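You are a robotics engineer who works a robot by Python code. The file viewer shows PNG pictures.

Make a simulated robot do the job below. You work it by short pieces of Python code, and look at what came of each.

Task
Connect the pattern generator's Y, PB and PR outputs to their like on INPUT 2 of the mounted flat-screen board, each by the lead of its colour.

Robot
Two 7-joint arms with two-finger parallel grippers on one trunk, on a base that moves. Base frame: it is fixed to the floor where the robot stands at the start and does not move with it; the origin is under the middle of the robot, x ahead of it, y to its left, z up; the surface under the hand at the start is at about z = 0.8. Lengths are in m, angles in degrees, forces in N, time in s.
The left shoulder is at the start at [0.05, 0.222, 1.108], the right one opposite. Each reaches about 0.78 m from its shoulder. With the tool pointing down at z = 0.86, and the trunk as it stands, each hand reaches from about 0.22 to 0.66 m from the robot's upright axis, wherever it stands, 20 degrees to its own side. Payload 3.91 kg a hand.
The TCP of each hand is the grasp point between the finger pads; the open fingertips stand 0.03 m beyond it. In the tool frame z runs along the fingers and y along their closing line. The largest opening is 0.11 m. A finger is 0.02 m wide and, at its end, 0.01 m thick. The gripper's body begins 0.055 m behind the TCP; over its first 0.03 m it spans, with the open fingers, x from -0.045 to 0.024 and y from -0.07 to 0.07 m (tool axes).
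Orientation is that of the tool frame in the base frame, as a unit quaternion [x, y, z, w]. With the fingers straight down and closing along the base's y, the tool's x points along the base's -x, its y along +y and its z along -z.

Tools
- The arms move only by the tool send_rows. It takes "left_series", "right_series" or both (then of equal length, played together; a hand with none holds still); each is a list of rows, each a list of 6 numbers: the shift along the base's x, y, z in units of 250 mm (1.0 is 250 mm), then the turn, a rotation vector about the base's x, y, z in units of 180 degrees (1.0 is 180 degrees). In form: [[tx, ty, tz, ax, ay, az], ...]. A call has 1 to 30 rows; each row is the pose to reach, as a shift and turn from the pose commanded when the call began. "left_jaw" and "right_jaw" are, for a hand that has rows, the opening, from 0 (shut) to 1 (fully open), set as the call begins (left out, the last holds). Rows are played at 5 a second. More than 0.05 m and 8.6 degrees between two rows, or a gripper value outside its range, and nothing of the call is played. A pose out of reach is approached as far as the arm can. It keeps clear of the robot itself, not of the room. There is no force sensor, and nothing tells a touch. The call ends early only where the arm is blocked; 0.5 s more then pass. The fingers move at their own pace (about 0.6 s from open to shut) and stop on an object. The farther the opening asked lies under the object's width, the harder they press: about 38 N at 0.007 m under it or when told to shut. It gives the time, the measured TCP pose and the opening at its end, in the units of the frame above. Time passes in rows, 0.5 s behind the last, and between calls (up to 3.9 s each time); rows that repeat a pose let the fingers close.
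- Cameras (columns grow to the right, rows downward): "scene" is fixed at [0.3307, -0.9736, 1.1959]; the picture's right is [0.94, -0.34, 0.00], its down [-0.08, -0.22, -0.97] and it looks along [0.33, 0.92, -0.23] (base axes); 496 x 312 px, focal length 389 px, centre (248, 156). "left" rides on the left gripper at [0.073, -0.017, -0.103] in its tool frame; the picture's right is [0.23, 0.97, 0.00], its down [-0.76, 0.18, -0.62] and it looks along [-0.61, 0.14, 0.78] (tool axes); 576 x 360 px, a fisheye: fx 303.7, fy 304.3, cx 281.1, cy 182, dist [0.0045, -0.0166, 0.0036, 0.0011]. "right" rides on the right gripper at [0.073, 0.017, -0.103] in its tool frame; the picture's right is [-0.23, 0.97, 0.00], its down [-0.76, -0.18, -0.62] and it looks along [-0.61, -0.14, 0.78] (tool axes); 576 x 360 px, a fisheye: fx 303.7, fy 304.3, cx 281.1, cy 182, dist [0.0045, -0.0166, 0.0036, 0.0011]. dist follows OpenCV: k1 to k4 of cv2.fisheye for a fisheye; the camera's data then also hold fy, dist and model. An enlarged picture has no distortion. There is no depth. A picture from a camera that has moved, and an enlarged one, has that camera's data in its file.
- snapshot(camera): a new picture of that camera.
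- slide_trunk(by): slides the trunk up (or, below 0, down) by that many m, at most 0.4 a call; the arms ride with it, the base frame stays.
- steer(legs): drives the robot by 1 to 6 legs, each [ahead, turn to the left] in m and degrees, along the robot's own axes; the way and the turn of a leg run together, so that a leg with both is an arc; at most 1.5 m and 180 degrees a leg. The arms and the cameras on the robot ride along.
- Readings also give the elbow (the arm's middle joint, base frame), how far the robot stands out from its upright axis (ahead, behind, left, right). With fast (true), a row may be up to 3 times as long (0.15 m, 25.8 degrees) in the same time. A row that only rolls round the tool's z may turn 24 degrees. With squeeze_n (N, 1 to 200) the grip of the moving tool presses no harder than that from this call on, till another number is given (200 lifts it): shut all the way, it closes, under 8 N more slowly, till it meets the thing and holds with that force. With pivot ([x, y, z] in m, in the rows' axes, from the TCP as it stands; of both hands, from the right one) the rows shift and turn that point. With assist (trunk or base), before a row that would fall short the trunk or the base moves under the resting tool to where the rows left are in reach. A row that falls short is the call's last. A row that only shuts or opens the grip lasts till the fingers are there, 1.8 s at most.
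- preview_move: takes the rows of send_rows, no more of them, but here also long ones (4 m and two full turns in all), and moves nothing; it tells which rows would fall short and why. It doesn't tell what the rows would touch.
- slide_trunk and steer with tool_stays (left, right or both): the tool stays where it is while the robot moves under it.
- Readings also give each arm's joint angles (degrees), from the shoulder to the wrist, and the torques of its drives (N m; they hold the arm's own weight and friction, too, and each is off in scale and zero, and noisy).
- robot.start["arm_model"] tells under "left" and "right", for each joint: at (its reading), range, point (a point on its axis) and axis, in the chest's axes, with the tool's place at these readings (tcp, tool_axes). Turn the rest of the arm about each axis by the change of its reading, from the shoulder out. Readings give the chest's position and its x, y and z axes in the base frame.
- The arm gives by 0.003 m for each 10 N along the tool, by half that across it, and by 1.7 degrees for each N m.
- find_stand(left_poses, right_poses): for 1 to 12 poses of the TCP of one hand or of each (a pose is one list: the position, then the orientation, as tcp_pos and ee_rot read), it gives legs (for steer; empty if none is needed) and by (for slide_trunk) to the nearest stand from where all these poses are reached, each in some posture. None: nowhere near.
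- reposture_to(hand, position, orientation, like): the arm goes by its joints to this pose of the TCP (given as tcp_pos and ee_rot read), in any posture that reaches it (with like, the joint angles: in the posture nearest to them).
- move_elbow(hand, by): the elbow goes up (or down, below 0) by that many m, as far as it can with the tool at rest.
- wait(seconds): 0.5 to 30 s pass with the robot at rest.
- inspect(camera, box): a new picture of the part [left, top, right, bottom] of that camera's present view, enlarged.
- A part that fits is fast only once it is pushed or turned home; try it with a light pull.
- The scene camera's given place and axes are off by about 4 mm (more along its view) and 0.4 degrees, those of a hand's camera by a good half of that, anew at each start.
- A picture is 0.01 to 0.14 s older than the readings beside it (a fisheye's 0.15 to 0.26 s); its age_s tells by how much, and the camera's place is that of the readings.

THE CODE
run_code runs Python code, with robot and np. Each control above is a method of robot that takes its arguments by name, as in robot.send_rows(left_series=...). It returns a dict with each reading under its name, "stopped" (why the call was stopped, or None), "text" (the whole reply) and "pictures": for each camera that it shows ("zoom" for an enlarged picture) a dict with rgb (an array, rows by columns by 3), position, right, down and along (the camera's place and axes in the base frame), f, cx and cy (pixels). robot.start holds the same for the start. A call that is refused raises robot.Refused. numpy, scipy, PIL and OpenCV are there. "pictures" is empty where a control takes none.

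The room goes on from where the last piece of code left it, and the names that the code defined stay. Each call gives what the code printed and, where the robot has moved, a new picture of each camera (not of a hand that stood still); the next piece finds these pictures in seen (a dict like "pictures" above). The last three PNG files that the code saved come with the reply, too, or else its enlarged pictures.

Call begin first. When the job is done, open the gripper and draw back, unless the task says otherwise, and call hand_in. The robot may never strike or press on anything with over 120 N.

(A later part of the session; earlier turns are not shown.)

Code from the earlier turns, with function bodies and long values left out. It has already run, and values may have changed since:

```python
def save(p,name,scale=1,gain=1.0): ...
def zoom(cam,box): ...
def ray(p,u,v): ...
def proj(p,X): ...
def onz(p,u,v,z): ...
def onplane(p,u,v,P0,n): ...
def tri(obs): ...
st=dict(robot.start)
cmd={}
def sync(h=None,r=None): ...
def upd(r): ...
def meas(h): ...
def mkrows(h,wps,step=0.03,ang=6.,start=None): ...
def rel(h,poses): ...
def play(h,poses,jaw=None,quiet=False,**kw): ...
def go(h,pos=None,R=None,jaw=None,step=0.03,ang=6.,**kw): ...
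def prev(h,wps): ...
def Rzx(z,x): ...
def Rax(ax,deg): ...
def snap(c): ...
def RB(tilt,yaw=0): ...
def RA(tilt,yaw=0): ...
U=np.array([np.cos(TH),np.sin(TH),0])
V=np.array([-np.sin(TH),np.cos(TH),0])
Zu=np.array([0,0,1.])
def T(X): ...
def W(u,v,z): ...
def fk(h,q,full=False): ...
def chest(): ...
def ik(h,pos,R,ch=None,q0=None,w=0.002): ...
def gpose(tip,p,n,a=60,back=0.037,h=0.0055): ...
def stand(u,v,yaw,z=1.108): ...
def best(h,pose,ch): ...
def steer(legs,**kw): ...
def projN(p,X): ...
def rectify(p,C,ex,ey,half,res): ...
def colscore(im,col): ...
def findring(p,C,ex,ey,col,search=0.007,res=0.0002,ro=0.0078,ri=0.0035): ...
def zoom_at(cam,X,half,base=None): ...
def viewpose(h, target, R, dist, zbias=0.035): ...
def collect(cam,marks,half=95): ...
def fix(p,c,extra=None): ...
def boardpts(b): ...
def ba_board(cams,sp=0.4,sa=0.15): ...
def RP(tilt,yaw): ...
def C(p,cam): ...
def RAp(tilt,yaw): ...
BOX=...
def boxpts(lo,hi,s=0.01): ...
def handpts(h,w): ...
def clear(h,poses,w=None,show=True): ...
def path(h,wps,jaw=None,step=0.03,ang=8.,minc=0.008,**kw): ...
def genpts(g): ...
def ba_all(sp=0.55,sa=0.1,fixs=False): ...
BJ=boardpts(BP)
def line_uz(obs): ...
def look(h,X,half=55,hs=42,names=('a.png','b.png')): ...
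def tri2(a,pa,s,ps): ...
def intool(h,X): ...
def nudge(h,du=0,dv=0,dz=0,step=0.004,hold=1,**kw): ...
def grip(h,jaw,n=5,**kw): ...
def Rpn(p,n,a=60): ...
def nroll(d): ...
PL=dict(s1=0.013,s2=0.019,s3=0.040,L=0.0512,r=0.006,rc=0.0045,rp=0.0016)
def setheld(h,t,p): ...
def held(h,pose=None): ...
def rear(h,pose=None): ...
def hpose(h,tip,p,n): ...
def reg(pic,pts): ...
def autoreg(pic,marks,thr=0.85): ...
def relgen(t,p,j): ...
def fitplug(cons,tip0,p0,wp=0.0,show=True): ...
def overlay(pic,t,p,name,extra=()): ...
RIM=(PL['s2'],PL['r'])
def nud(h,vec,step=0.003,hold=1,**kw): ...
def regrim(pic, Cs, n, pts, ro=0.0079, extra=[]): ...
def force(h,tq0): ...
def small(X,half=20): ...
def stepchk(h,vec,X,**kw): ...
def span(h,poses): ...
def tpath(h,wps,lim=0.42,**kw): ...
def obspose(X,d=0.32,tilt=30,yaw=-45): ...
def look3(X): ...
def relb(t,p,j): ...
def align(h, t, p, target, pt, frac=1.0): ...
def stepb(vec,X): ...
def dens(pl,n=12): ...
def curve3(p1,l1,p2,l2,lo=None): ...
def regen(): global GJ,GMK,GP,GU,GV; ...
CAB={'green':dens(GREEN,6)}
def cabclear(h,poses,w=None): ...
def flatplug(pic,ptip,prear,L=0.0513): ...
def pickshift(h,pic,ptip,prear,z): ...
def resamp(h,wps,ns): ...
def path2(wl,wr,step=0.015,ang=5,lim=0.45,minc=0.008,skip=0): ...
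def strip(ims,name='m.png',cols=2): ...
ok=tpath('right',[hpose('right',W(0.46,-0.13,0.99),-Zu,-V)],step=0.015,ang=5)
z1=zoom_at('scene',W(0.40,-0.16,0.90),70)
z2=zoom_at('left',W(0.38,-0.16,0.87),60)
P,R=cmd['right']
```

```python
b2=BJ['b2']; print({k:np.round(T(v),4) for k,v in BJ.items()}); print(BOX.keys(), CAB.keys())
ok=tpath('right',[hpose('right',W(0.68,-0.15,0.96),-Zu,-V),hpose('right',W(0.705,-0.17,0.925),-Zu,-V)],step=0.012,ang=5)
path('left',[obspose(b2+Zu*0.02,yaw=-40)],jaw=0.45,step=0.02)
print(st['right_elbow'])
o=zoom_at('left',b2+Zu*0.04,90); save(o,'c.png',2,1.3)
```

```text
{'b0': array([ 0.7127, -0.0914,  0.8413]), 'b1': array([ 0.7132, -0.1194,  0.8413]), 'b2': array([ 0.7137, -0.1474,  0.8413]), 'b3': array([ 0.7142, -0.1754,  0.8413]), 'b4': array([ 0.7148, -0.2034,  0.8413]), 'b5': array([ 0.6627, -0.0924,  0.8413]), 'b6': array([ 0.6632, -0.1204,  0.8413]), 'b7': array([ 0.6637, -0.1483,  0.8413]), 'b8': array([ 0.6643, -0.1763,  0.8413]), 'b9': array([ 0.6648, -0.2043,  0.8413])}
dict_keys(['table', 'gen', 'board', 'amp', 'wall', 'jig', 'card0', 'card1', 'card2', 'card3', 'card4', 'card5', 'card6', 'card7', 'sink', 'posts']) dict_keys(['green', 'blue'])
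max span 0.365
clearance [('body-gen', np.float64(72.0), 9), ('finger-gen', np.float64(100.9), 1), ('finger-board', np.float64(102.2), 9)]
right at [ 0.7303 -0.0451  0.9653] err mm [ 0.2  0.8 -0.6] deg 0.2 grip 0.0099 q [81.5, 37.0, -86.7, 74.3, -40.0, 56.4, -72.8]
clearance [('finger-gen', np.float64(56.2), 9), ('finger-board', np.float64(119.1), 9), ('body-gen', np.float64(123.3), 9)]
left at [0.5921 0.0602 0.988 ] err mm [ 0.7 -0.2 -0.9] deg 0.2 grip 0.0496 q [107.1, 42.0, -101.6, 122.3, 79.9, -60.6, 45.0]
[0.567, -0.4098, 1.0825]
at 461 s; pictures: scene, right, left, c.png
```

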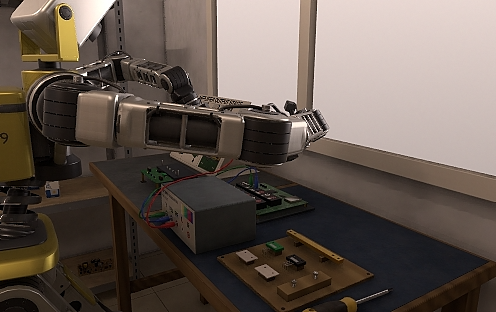

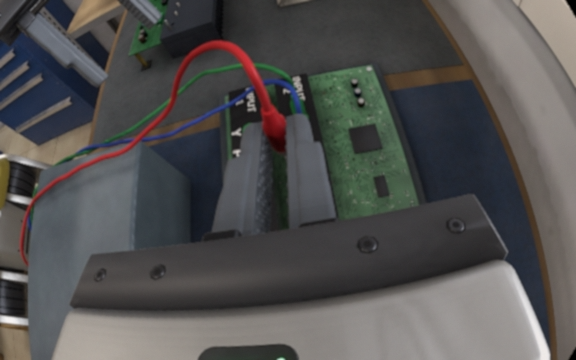

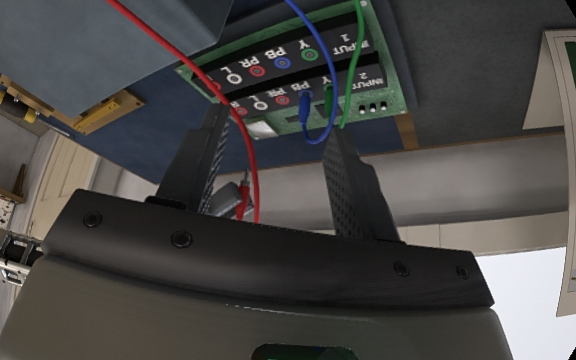

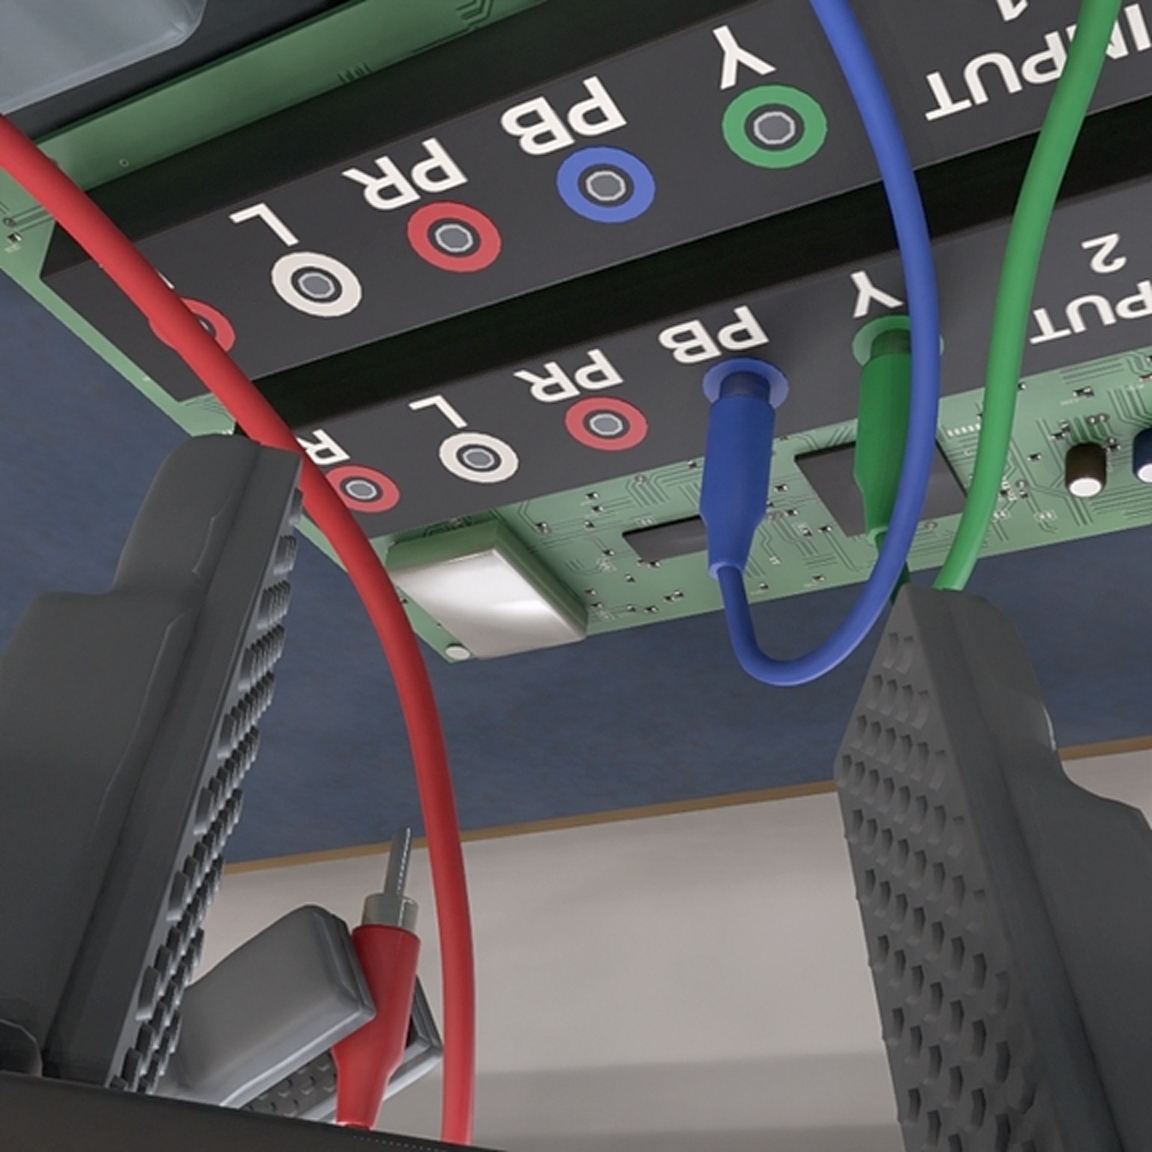

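```python
ok=tpath('right',[hpose('right',b2+Zu*0.04-V*0.008,-Zu,-V),hpose('right',b2+Zu*0.015,-Zu,-V)],step=0.008,ang=5)
print(st['right_elbow'])
upd(robot.move_elbow(hand='right',by=float(1.125-st['right_elbow'][2]))); print(st['right_elbow'],st['stopped'])
upd(robot.wait(seconds=1))
print(T(meas('right')[0]-cmd['right'][0])*1000)
o,a,s=look3(b2+Zu*0.02)
```

```text
max span 0.361
clearance [('finger-board', np.float64(33.5), 9), ('body-board', np.float64(45.5), 9), ('body-gen', np.float64(58.5), 9)]
right at [ 0.7351 -0.0218  0.8992] err mm [1.1 0.2 2.1] deg 0.2 grip 0.0099 q [74.1, 30.6, -86.3, 66.3, -41.1, 54.1, -79.6]
[0.5645, -0.3796, 1.0469]
[0.5805, -0.3587, 1.1214] None
[1.7147 0.6629 2.3519]
at 467 s; pictures: scene, right, c.png, a.png, b.png
```

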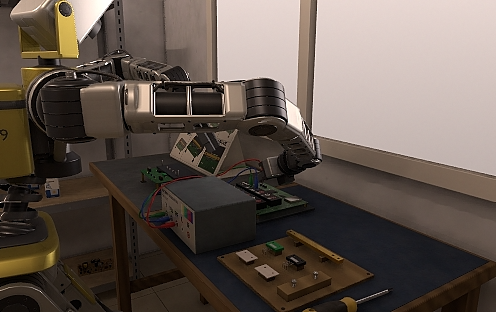

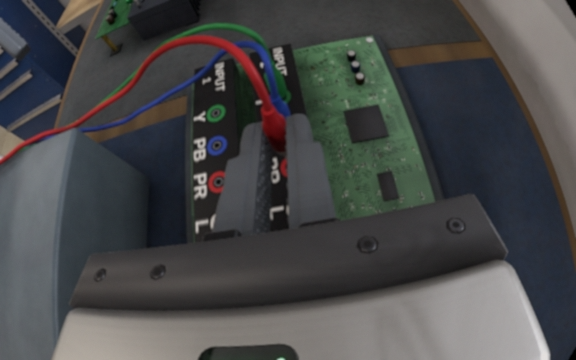

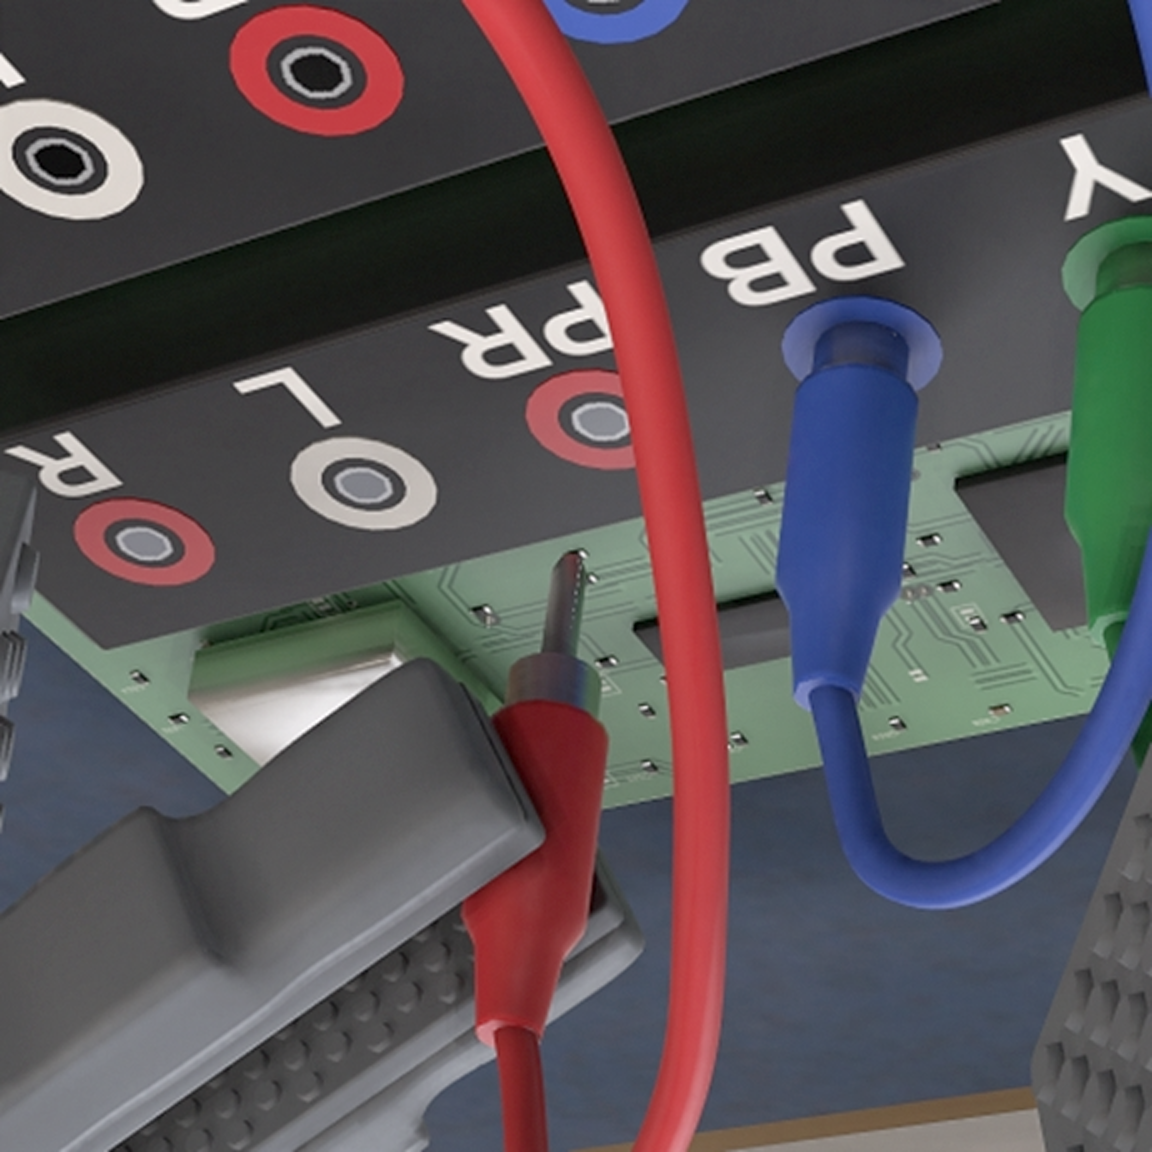

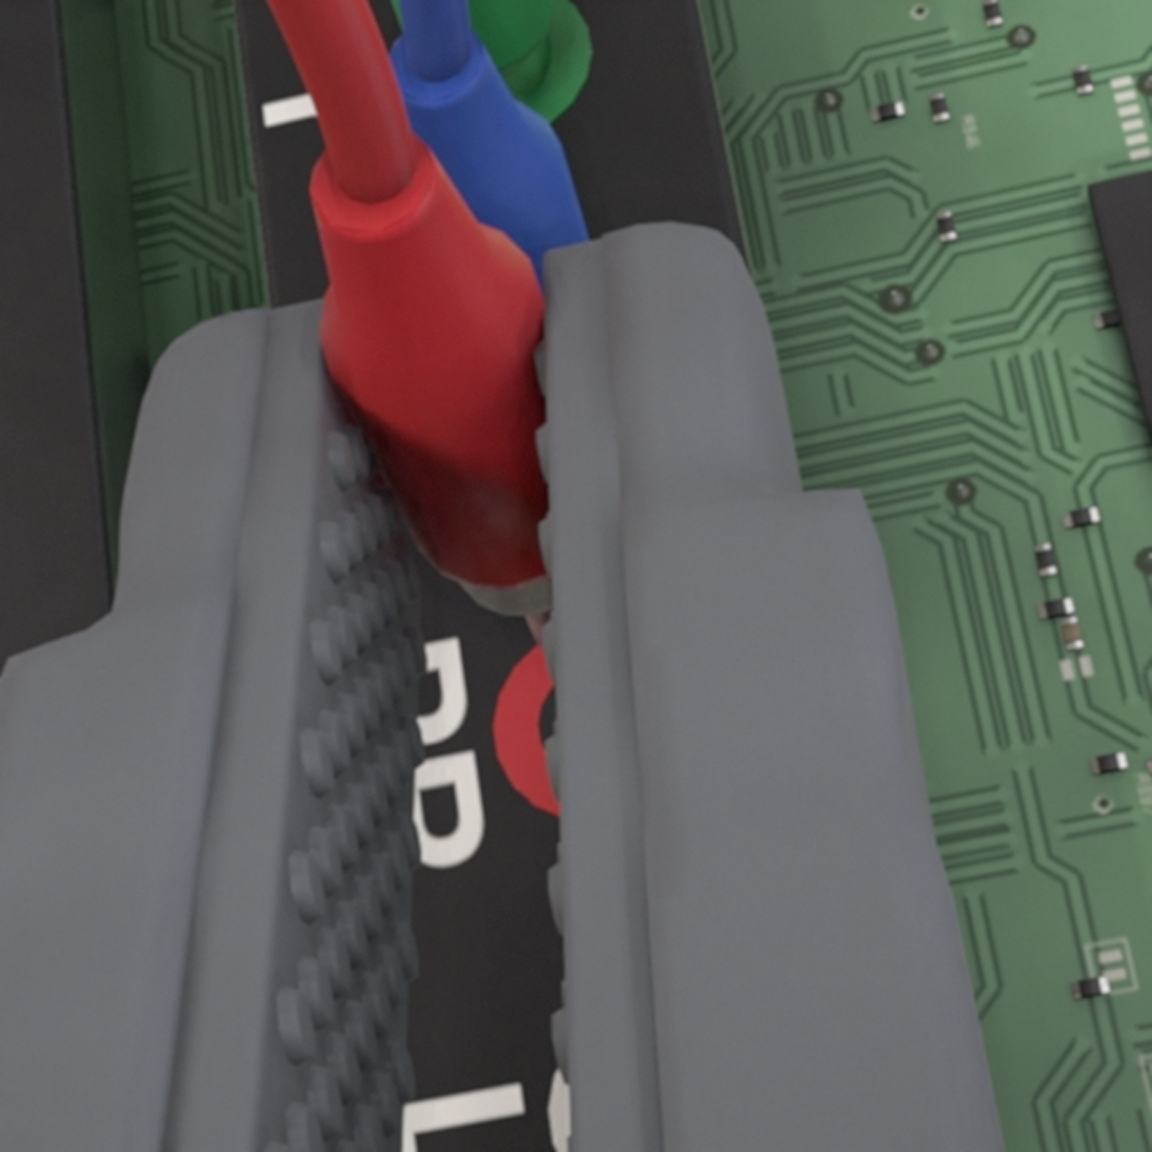

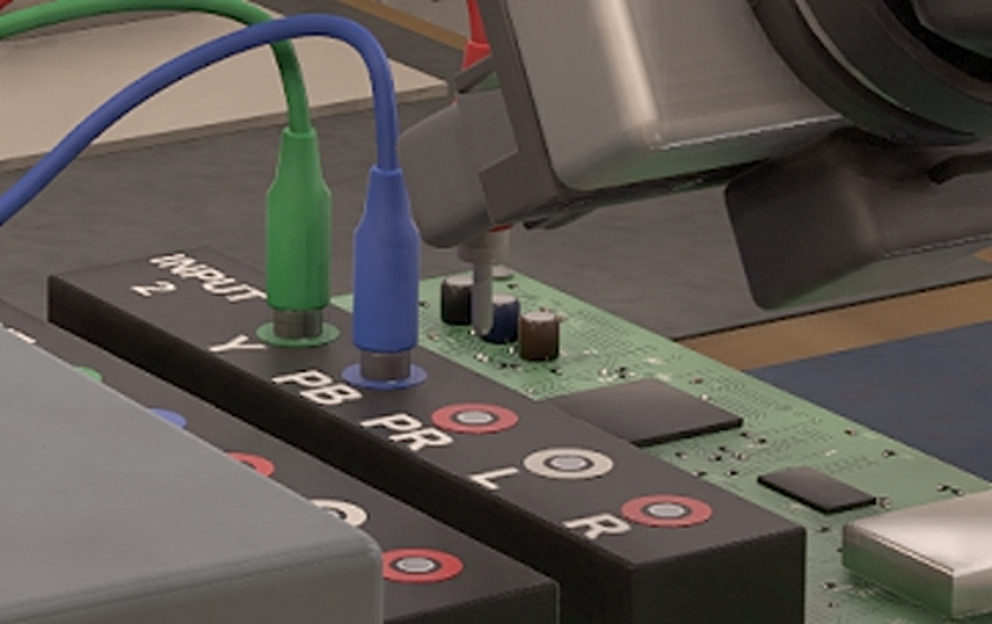

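```python
orr=reg(o,[(b2,601,421),(BJ['b3'],363,484),(BJ['b4'],145,543),(BJ['b7'],316,72),(BJ['b8'],60,161)])
sr=reg(s,[(b2,474,418),(BJ['b3'],569,463),(BJ['b4'],667,511),(BJ['b9'],419,565)])
ar=regrim(a,None,Zu,[(b2,494,730),(b2,505,682),(b2,510,780),(b2,535,649),(b2,545,809)],ro=0.0074)
cons=[(orr,'pt',0,571,551),(orr,'pt',PL['L'],508,1030),(orr,'sil',0.0056,606,760),(orr,'sil',0.0056,589,900),(orr,'sil',-0.0042,509,682),(orr,'sil',0.0042,600,692),(orr,'sil',-0.0016,546,620),(orr,'sil',0.0016,580,620),
(sr,'pt',0,482,337),(sr,'pt',PL['L'],478,43),
(ar,'pt',PL['L'],372,180),(ar,'rim',RIM,480,585),(ar,'rim',RIM,510,586),(ar,'rim',RIM,540,577)]
t,p=fitplug(cons,*held('right')); relb(t,p,'b2'); relb(*held('right'),'b2')
t2,p2=fitplug(cons[:10],*held('right')); relb(t2,p2,'b2')
```

```text
reg shift [-0.71 -0.64  0.75] resid [ 0.4 -0.6  0.   0.2 -1.4 -0.1  0.8  0.4 -0.1  0. ]
reg shift [-0.23 -0.2   0.17] resid [ 1.3 -0.2  0.4  0.2  0.6 -0.6 -2.3  0.5]
regrim [ 0.4  -0.77 -0.25  7.33] [-0.3  0.7  0.  -0.5 -0.1]
resid px [ 0.5  3.   4.6 -0.3 -0.5 -1.2 -1.5  0.6 -0.3 -0.3 -4.4 -4.1  4.2  1.2
 -1.8  1.2 -3.7 -0.9  0.8]
tip rel jack: u -0.46  v -1.05  z 15.71 | tip leans u -0.49 v -0.40 deg
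tip rel jack: u 1.52  v 0.62  z 17.32 | tip leans u -0.19 v -0.06 deg
resid px [ 0.4  3.2  1.9 -3.1  0.8  0.8 -0.7  1.4  0.2  0.2 -3.3 -3.4  2.8  2.3]
tip rel jack: u -0.30  v -1.16  z 15.59 | tip leans u 0.09 v -0.42 deg
at 467 s; pictures: none, as the robot has not moved
```

```python
align('right',t,p,b2+Zu*0.003,-Zu,frac=0.7)
upd(robot.wait(seconds=0.7))
print(T(meas('right')[0]-cmd['right'][0])*1000); relb(*held('right'),'b2')
o,a,s=look3(b2+Zu*0.02)
```

```text
right tip in tool [-0.0243 -0.0017  0.0429] dir [-0.8696 -0.0093  0.4936] a=60.4 yaw=-0.5
right at [ 0.735  -0.0211  0.8856] err mm [1.  0.  1.3] deg 0.3 grip 0.0099 q [90.0, 25.6, -122.1, 64.4, -0.1, 47.6, -103.5]
[ 0.9202 -0.0521  1.3732]
tip rel jack: u -0.74  v -0.70  z 2.03 | tip leans u -0.22 v -0.11 deg
at 469 s; pictures: scene, right, c.png, a.png, b.png
```

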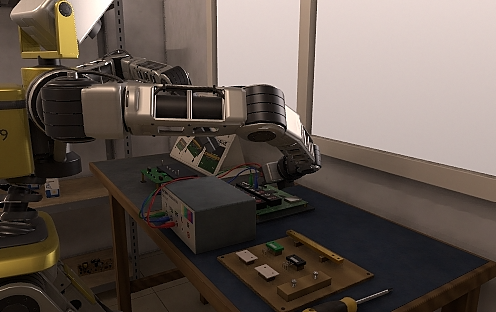

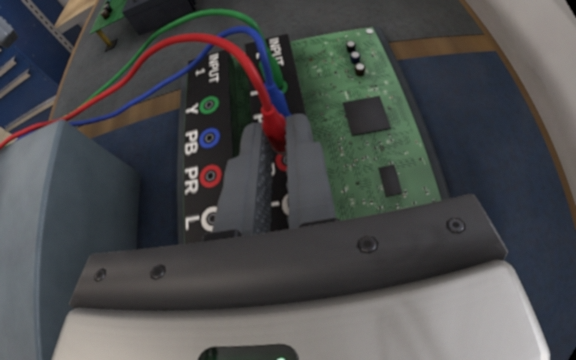

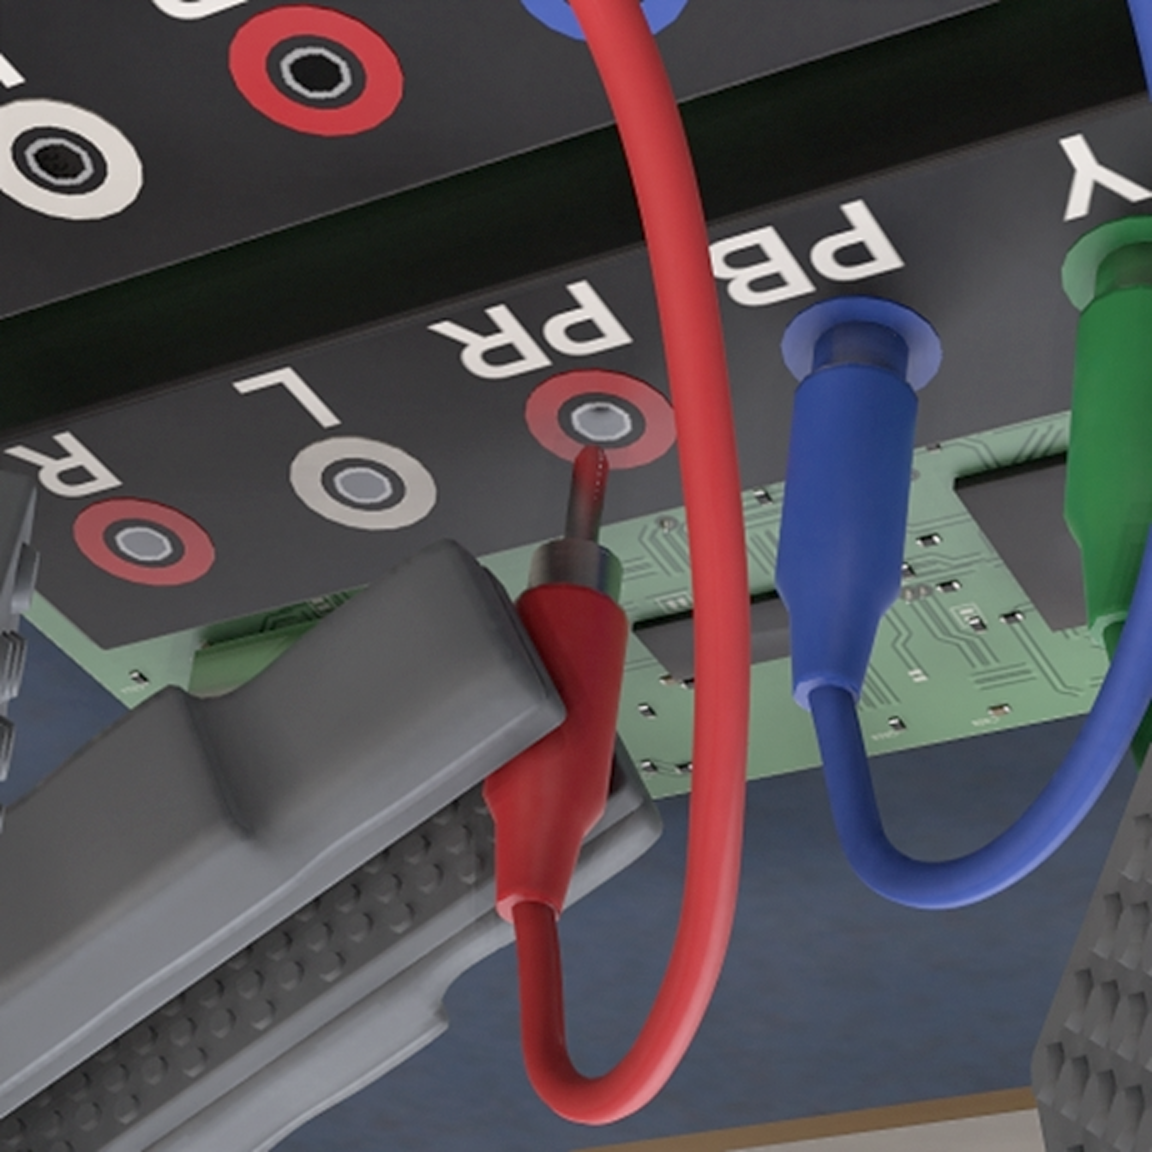

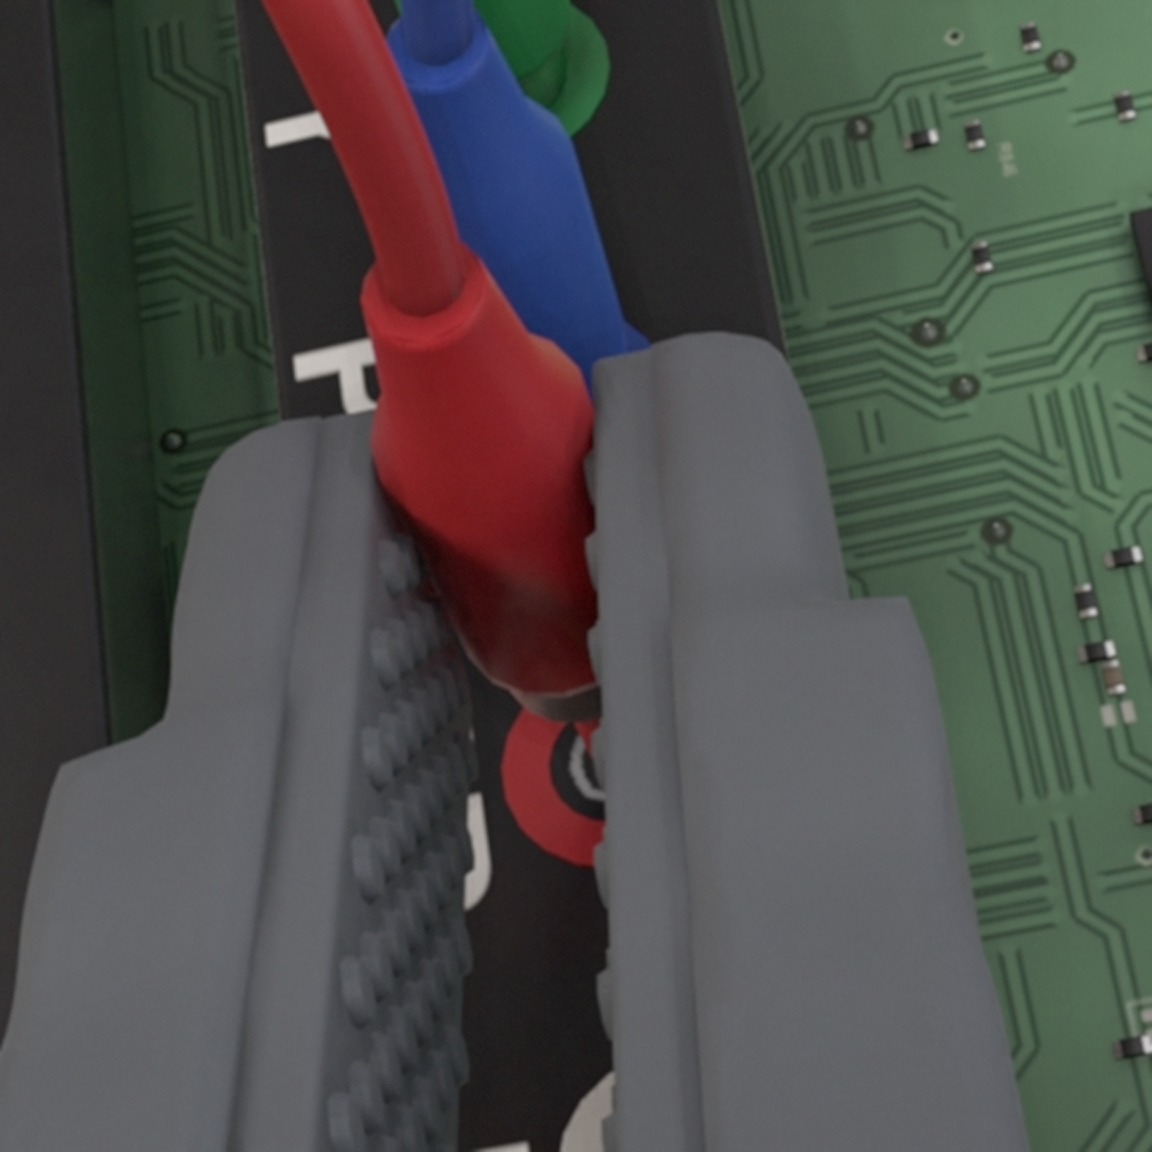

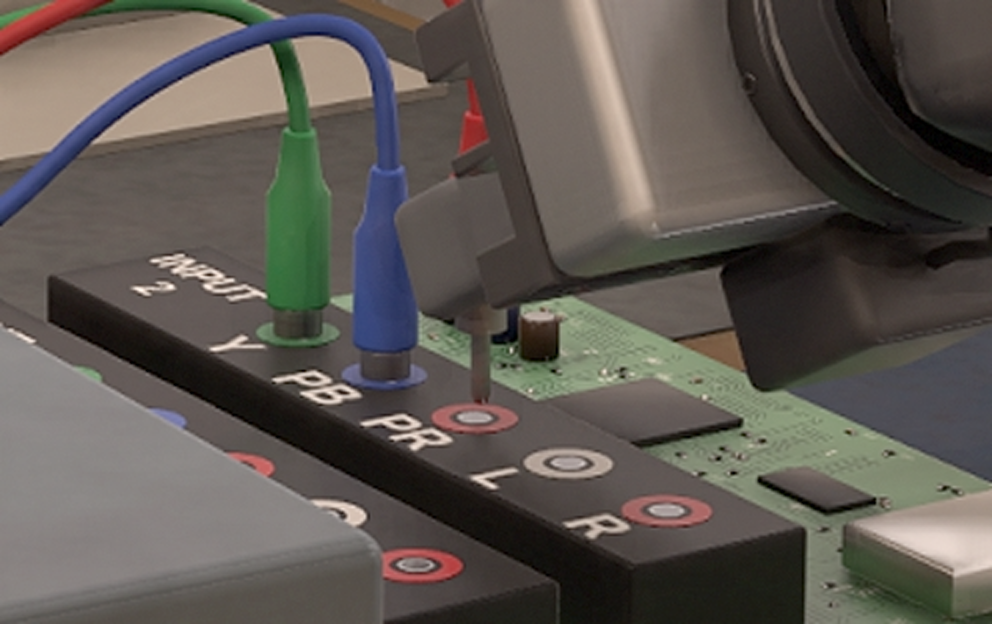

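```python
orr=reg(o,[(b2,601,421),(BJ['b3'],363,484),(BJ['b4'],144,543)])
sr=reg(s,[(b2,474,418),(BJ['b3'],569,463),(BJ['b4'],667,511)])
ar=regrim(a,None,Zu,[(b2,501,768),(b2,519,715),(b2,515,820),(b2,550,853),(b2,595,866)],ro=0.0074)
cons=[(orr,'pt',0,594,446),(orr,'pt',PL['L'],529,907),(orr,'sil',0.0056,627,630),(orr,'sil',0.0056,610,785),(orr,'sil',-0.0042,530,570),(orr,'sil',0.0042,621,575),(orr,'sil',-0.0016,568,515),(orr,'sil',0.0016,602,515),
(sr,'pt',0,481,403),(sr,'pt',PL['L'],478,114),
(ar,'pt',PL['L'],422,289),(ar,'rim',RIM,530,693),(ar,'rim',RIM,560,695),(ar,'rim',RIM,590,686),(ar,'sil',-0.0016,580,735)]
t,p=fitplug(cons,*held('right')); relb(t,p,'b2')
t2,p2=fitplug(cons[:10],*held('right')); relb(t2,p2,'b2')
t3,p3=fitplug(cons[:8]+cons[10:],*held('right')); relb(t3,p3,'b2')
```

```text
reg shift [-0.71 -0.67  0.73] resid [ 0.4 -0.4 -0.   0.4 -0.5  0.1]
reg shift [0.04 0.09 0.08] resid [ 0.5 -0.  -0.4  0.3 -0.1 -0.3]
regrim [ 0.26 -0.01  0.08  7.34] [ 0.2 -0.2 -0.   0.  -0.1]
resid px [ 1.   3.2  1.8  0.4 -2.   1.2 -3.5 -0.7 -1.  -0.5 -2.8 -1.   3.2  2.1
 -1.4 -1.  -3.3 -1.2 -1.   2.2]
tip rel jack: u 0.37  v -0.53  z 2.99 | tip leans u 0.25 v 0.11 deg
resid px [-0.5  2.7  1.3 -1.4 -0.9  2.  -2.2  0.6  0.4  0.9 -3.1 -0.7  1.3  2.2]
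tip rel jack: u 0.25  v -0.64  z 2.99 | tip leans u 0.44 v -0.14 deg
resid px [ 1.3  2.7  1.4  0.8 -2.1  1.3 -3.5 -0.7 -1.1 -0.6 -0.5 -0.3 -3.1 -0.8
 -0.6  3. ]
tip rel jack: u 0.29  v -0.46  z 3.00 | tip leans u 0.12 v 0.25 deg
at 469 s; pictures: none, as the robot has not moved
```

```python
setheld('right',t,p)
nud('right',-U*0.35+V*0.55,hold=3)
relb(*held('right'),'b2')
tq0=np.array(st['right_joint torques']); ims=[]
for dz in [4,4,4,4]:
    F=stepb(-Zu*dz,b2)
    if abs(F[2])>16: break
relb(*held('right'),'b2')
strip(ims)
```

```text
right tip in tool [-0.0234 -0.0006  0.0426] dir [-0.8678 -0.0013  0.4968] a=60.2 yaw=-0.1
right at [ 0.7344 -0.0215  0.8862] err mm [ 0.9 -0.8  1.9] deg 0.3 grip 0.0099 q [90.0, 25.5, -122.0, 64.5, -0.1, 47.4, -103.4]
tip rel jack: u -0.23  v -0.92  z 3.49 | tip leans u 0.25 v 0.11 deg
lag [-0.6  0.9 -0.5] F [ 0.1 -0.8  0.1] tcp [ 712.6 -171.8  879.8] None
lag [-0.1 -0.4  4.2] F [ 2.  -0.4 -3.1] tcp [ 713.1 -173.1  880.5] None
lag [ 0.4 -0.2  3.2] F [ 2.2 -0.6 -4. ] tcp [ 713.6 -173.   875.5] None
lag [1.4 0.3 5.3] F [ 2.8  0.  -8. ] tcp [ 714.6 -172.4  873.6] None
tip rel jack: u 0.35  v 0.77  z -8.86 | tip leans u 0.41 v 0.68 deg
at 474 s; pictures: scene, right, m.png
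```

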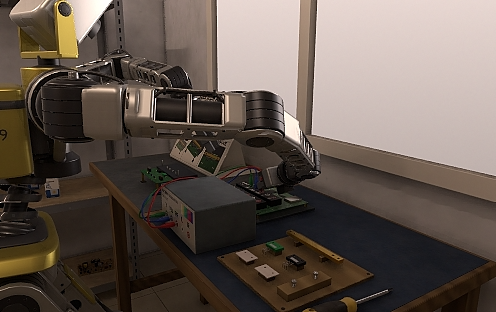

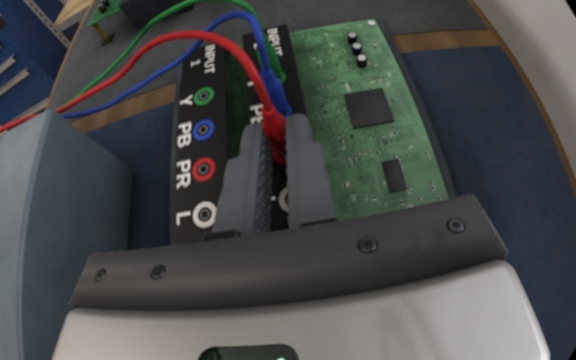

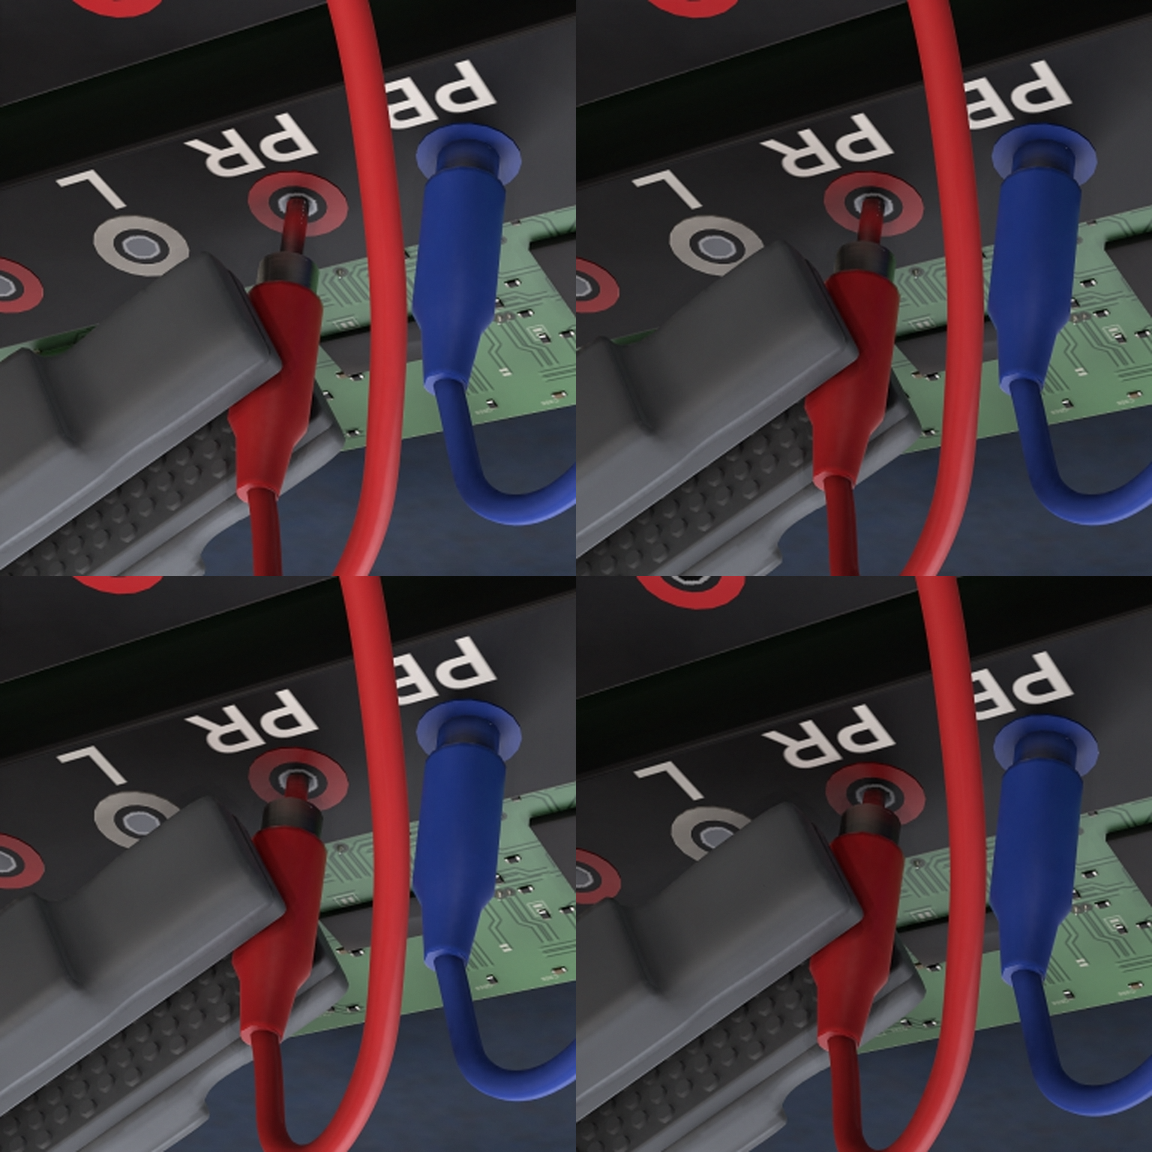

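```python
ims=[]
for dz in [3,3,2.5,2.5]:
    F=stepb(-Zu*dz,b2); relb(*held('right'),'b2')
    if abs(F[2])>19: break
strip(ims)
```

```text
lag [ 0.6 -0.6  7.2] F [  3.3   0.6 -11.1] tcp [ 713.8 -173.3  872.5] None
tip rel jack: u -0.37  v -0.00  z -9.91 | tip leans u 0.45 v 0.78 deg
lag [ 0.1 -0.5  7.5] F [ 3.5  0.6 -9.5] tcp [ 713.3 -173.2  869.8] None
tip rel jack: u -0.80  v 0.05  z -12.64 | tip leans u 0.51 v 0.71 deg
lag [ 0.2 -0.5  9.9] F [  4.8   2.5 -13.4] tcp [ 713.4 -173.2  869.7] None
tip rel jack: u -0.82  v 0.16  z -12.66 | tip leans u 0.43 v 0.90 deg
lag [ 0.3 -0.6 12.3] F [  5.3   3.1 -16.8] tcp [ 713.5 -173.3  869.6] None
tip rel jack: u -0.81  v 0.10  z -12.72 | tip leans u 0.37 v 0.97 deg
at 478 s; pictures: scene, right, m.png
```

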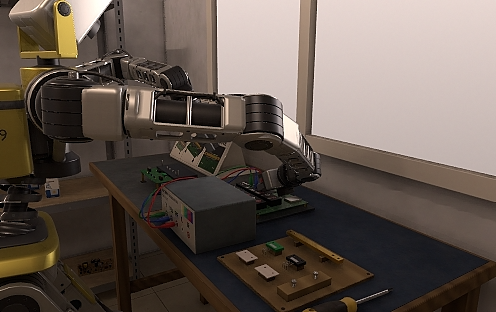

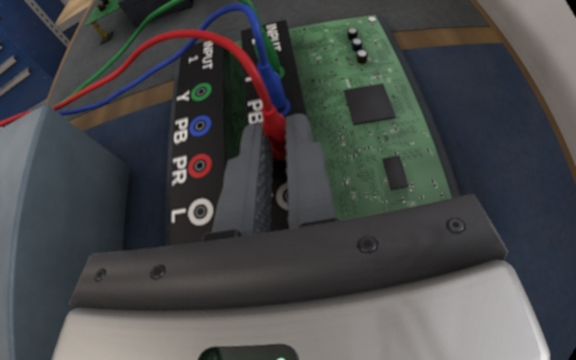

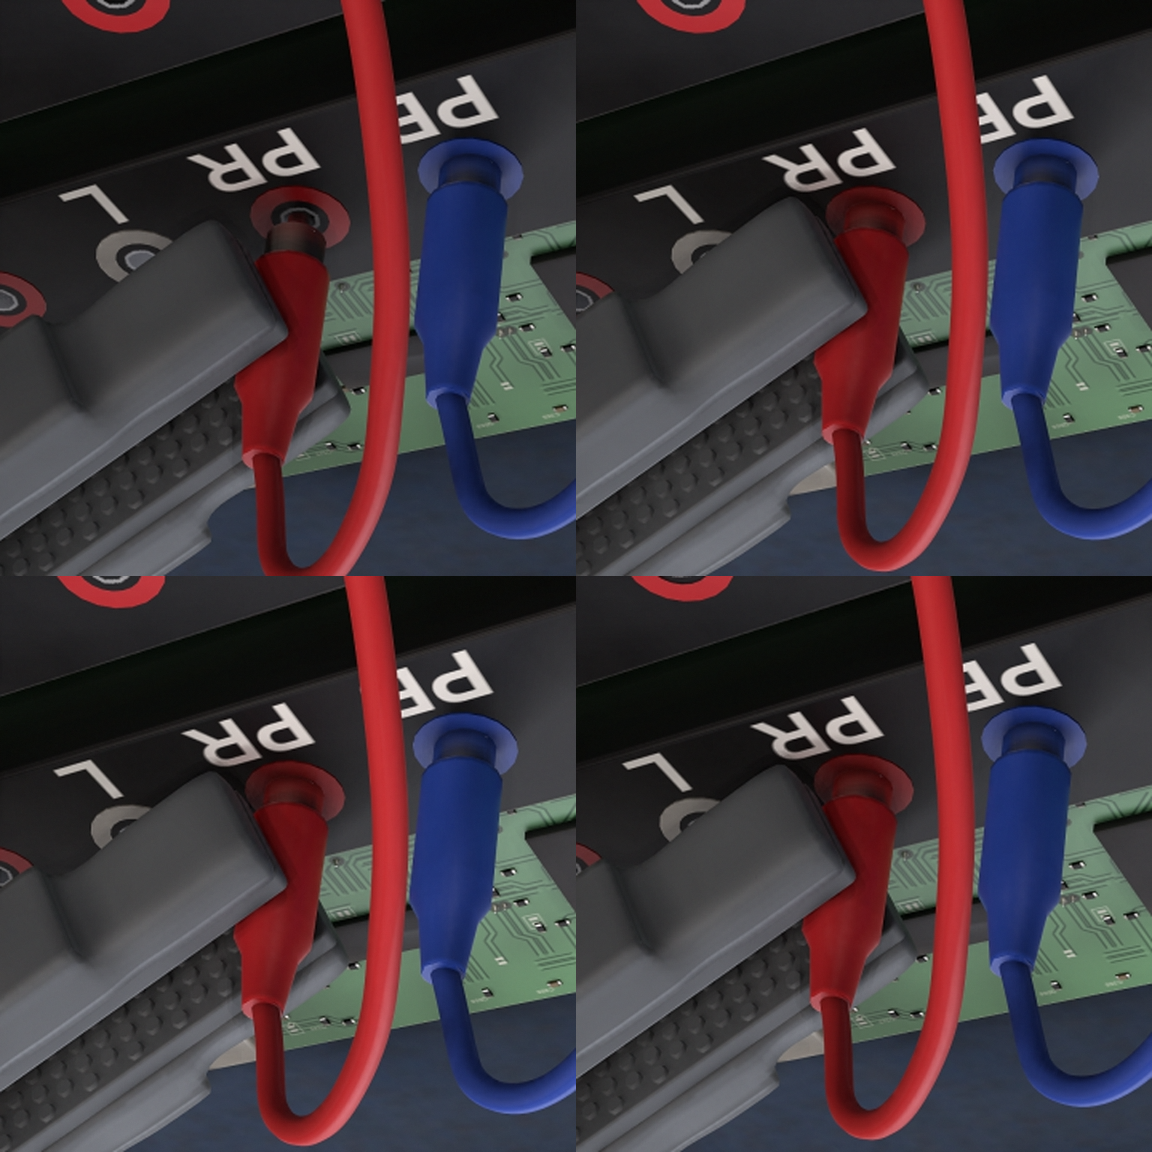

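```python
ims=[]
for dz in [2,-13,-3,4.5]:
    F=stepb(-Zu*dz,b2); relb(*held('right'),'b2')
strip(ims)
```

```text
lag [ 0.2 -0.7 14.2] F [  4.7   2.6 -20.3] tcp [ 713.4 -173.4  869.5] None
tip rel jack: u -0.68  v 0.15  z -12.73 | tip leans u 0.53 v 1.18 deg
lag [0.4 0.7 0.9] F [2.4 1.1 1.1] tcp [ 713.6 -172.   869.2] None
tip rel jack: u -0.57  v 0.61  z -13.61 | tip leans u 0.32 v -0.11 deg
lag [-0.   0.5 -1.3] F [ 0.7 -0.9  9.8] tcp [ 713.2 -172.2  870. ] None
tip rel jack: u -0.92  v 0.10  z -12.99 | tip leans u 0.45 v -0.53 deg
lag [0.  0.2 3.4] F [ 2.8  1.8 -0.2] tcp [ 713.2 -172.6  870.2] None
tip rel jack: u -1.04  v 0.27  z -12.50 | tip leans u 0.31 v 0.14 deg
at 483 s; pictures: scene, m.png
```

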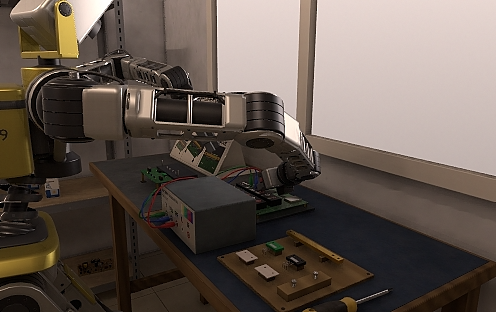

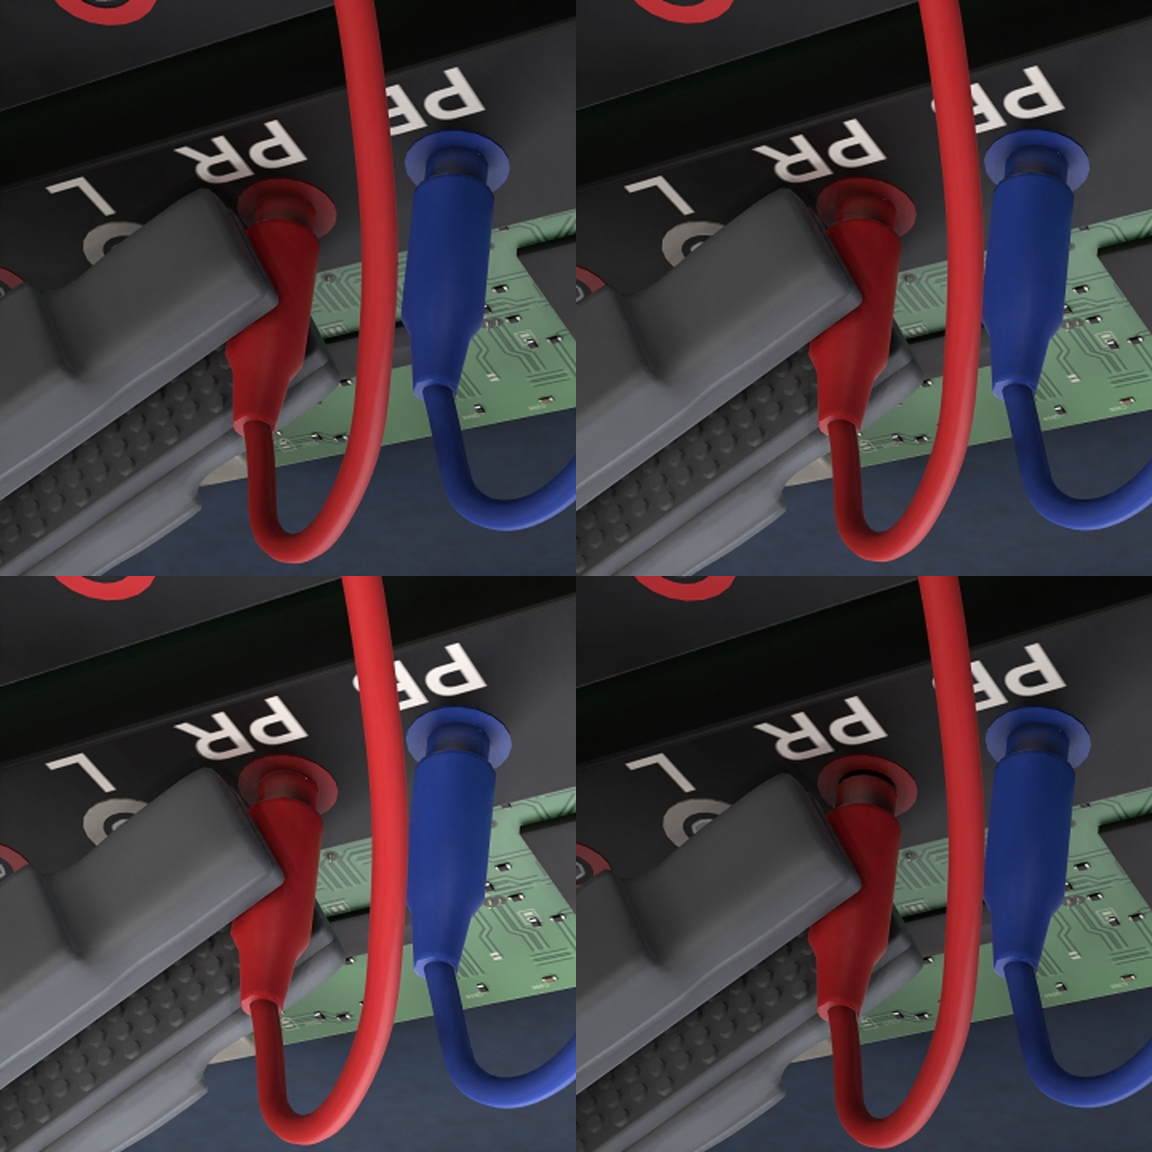

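```python
ims=[]
for dz in [5,4,3,-10]:
    F=stepb(-Zu*dz,b2); relb(*held('right'),'b2')
strip(ims)
```

```text
lag [ 0.2 -0.1  8.2] F [ 5.3  4.2 -7.1] tcp [ 713.4 -172.8  870. ] None
tip rel jack: u -0.87  v 0.28  z -12.54 | tip leans u 0.43 v 0.49 deg
lag [ 1.  -0.9 10.2] F [  4.8   3.1 -10.8] tcp [ 714.2 -173.6  868. ] None
tip rel jack: u 0.01  v -0.23  z -14.36 | tip leans u 0.51 v 0.89 deg
lag [ 1.1 -1.1 13. ] F [  5.4   3.9 -16.2] tcp [ 714.3 -173.8  867.8] None
tip rel jack: u 0.24  v -0.21  z -14.42 | tip leans u 0.56 v 1.21 deg
lag [ 1.1 -0.5  3.4] F [ 2.8  1.7 -0.3] tcp [ 714.3 -173.2  868.2] None
tip rel jack: u 0.26  v -0.33  z -14.47 | tip leans u 0.45 v 0.20 deg
at 488 s; pictures: scene, m.png
```

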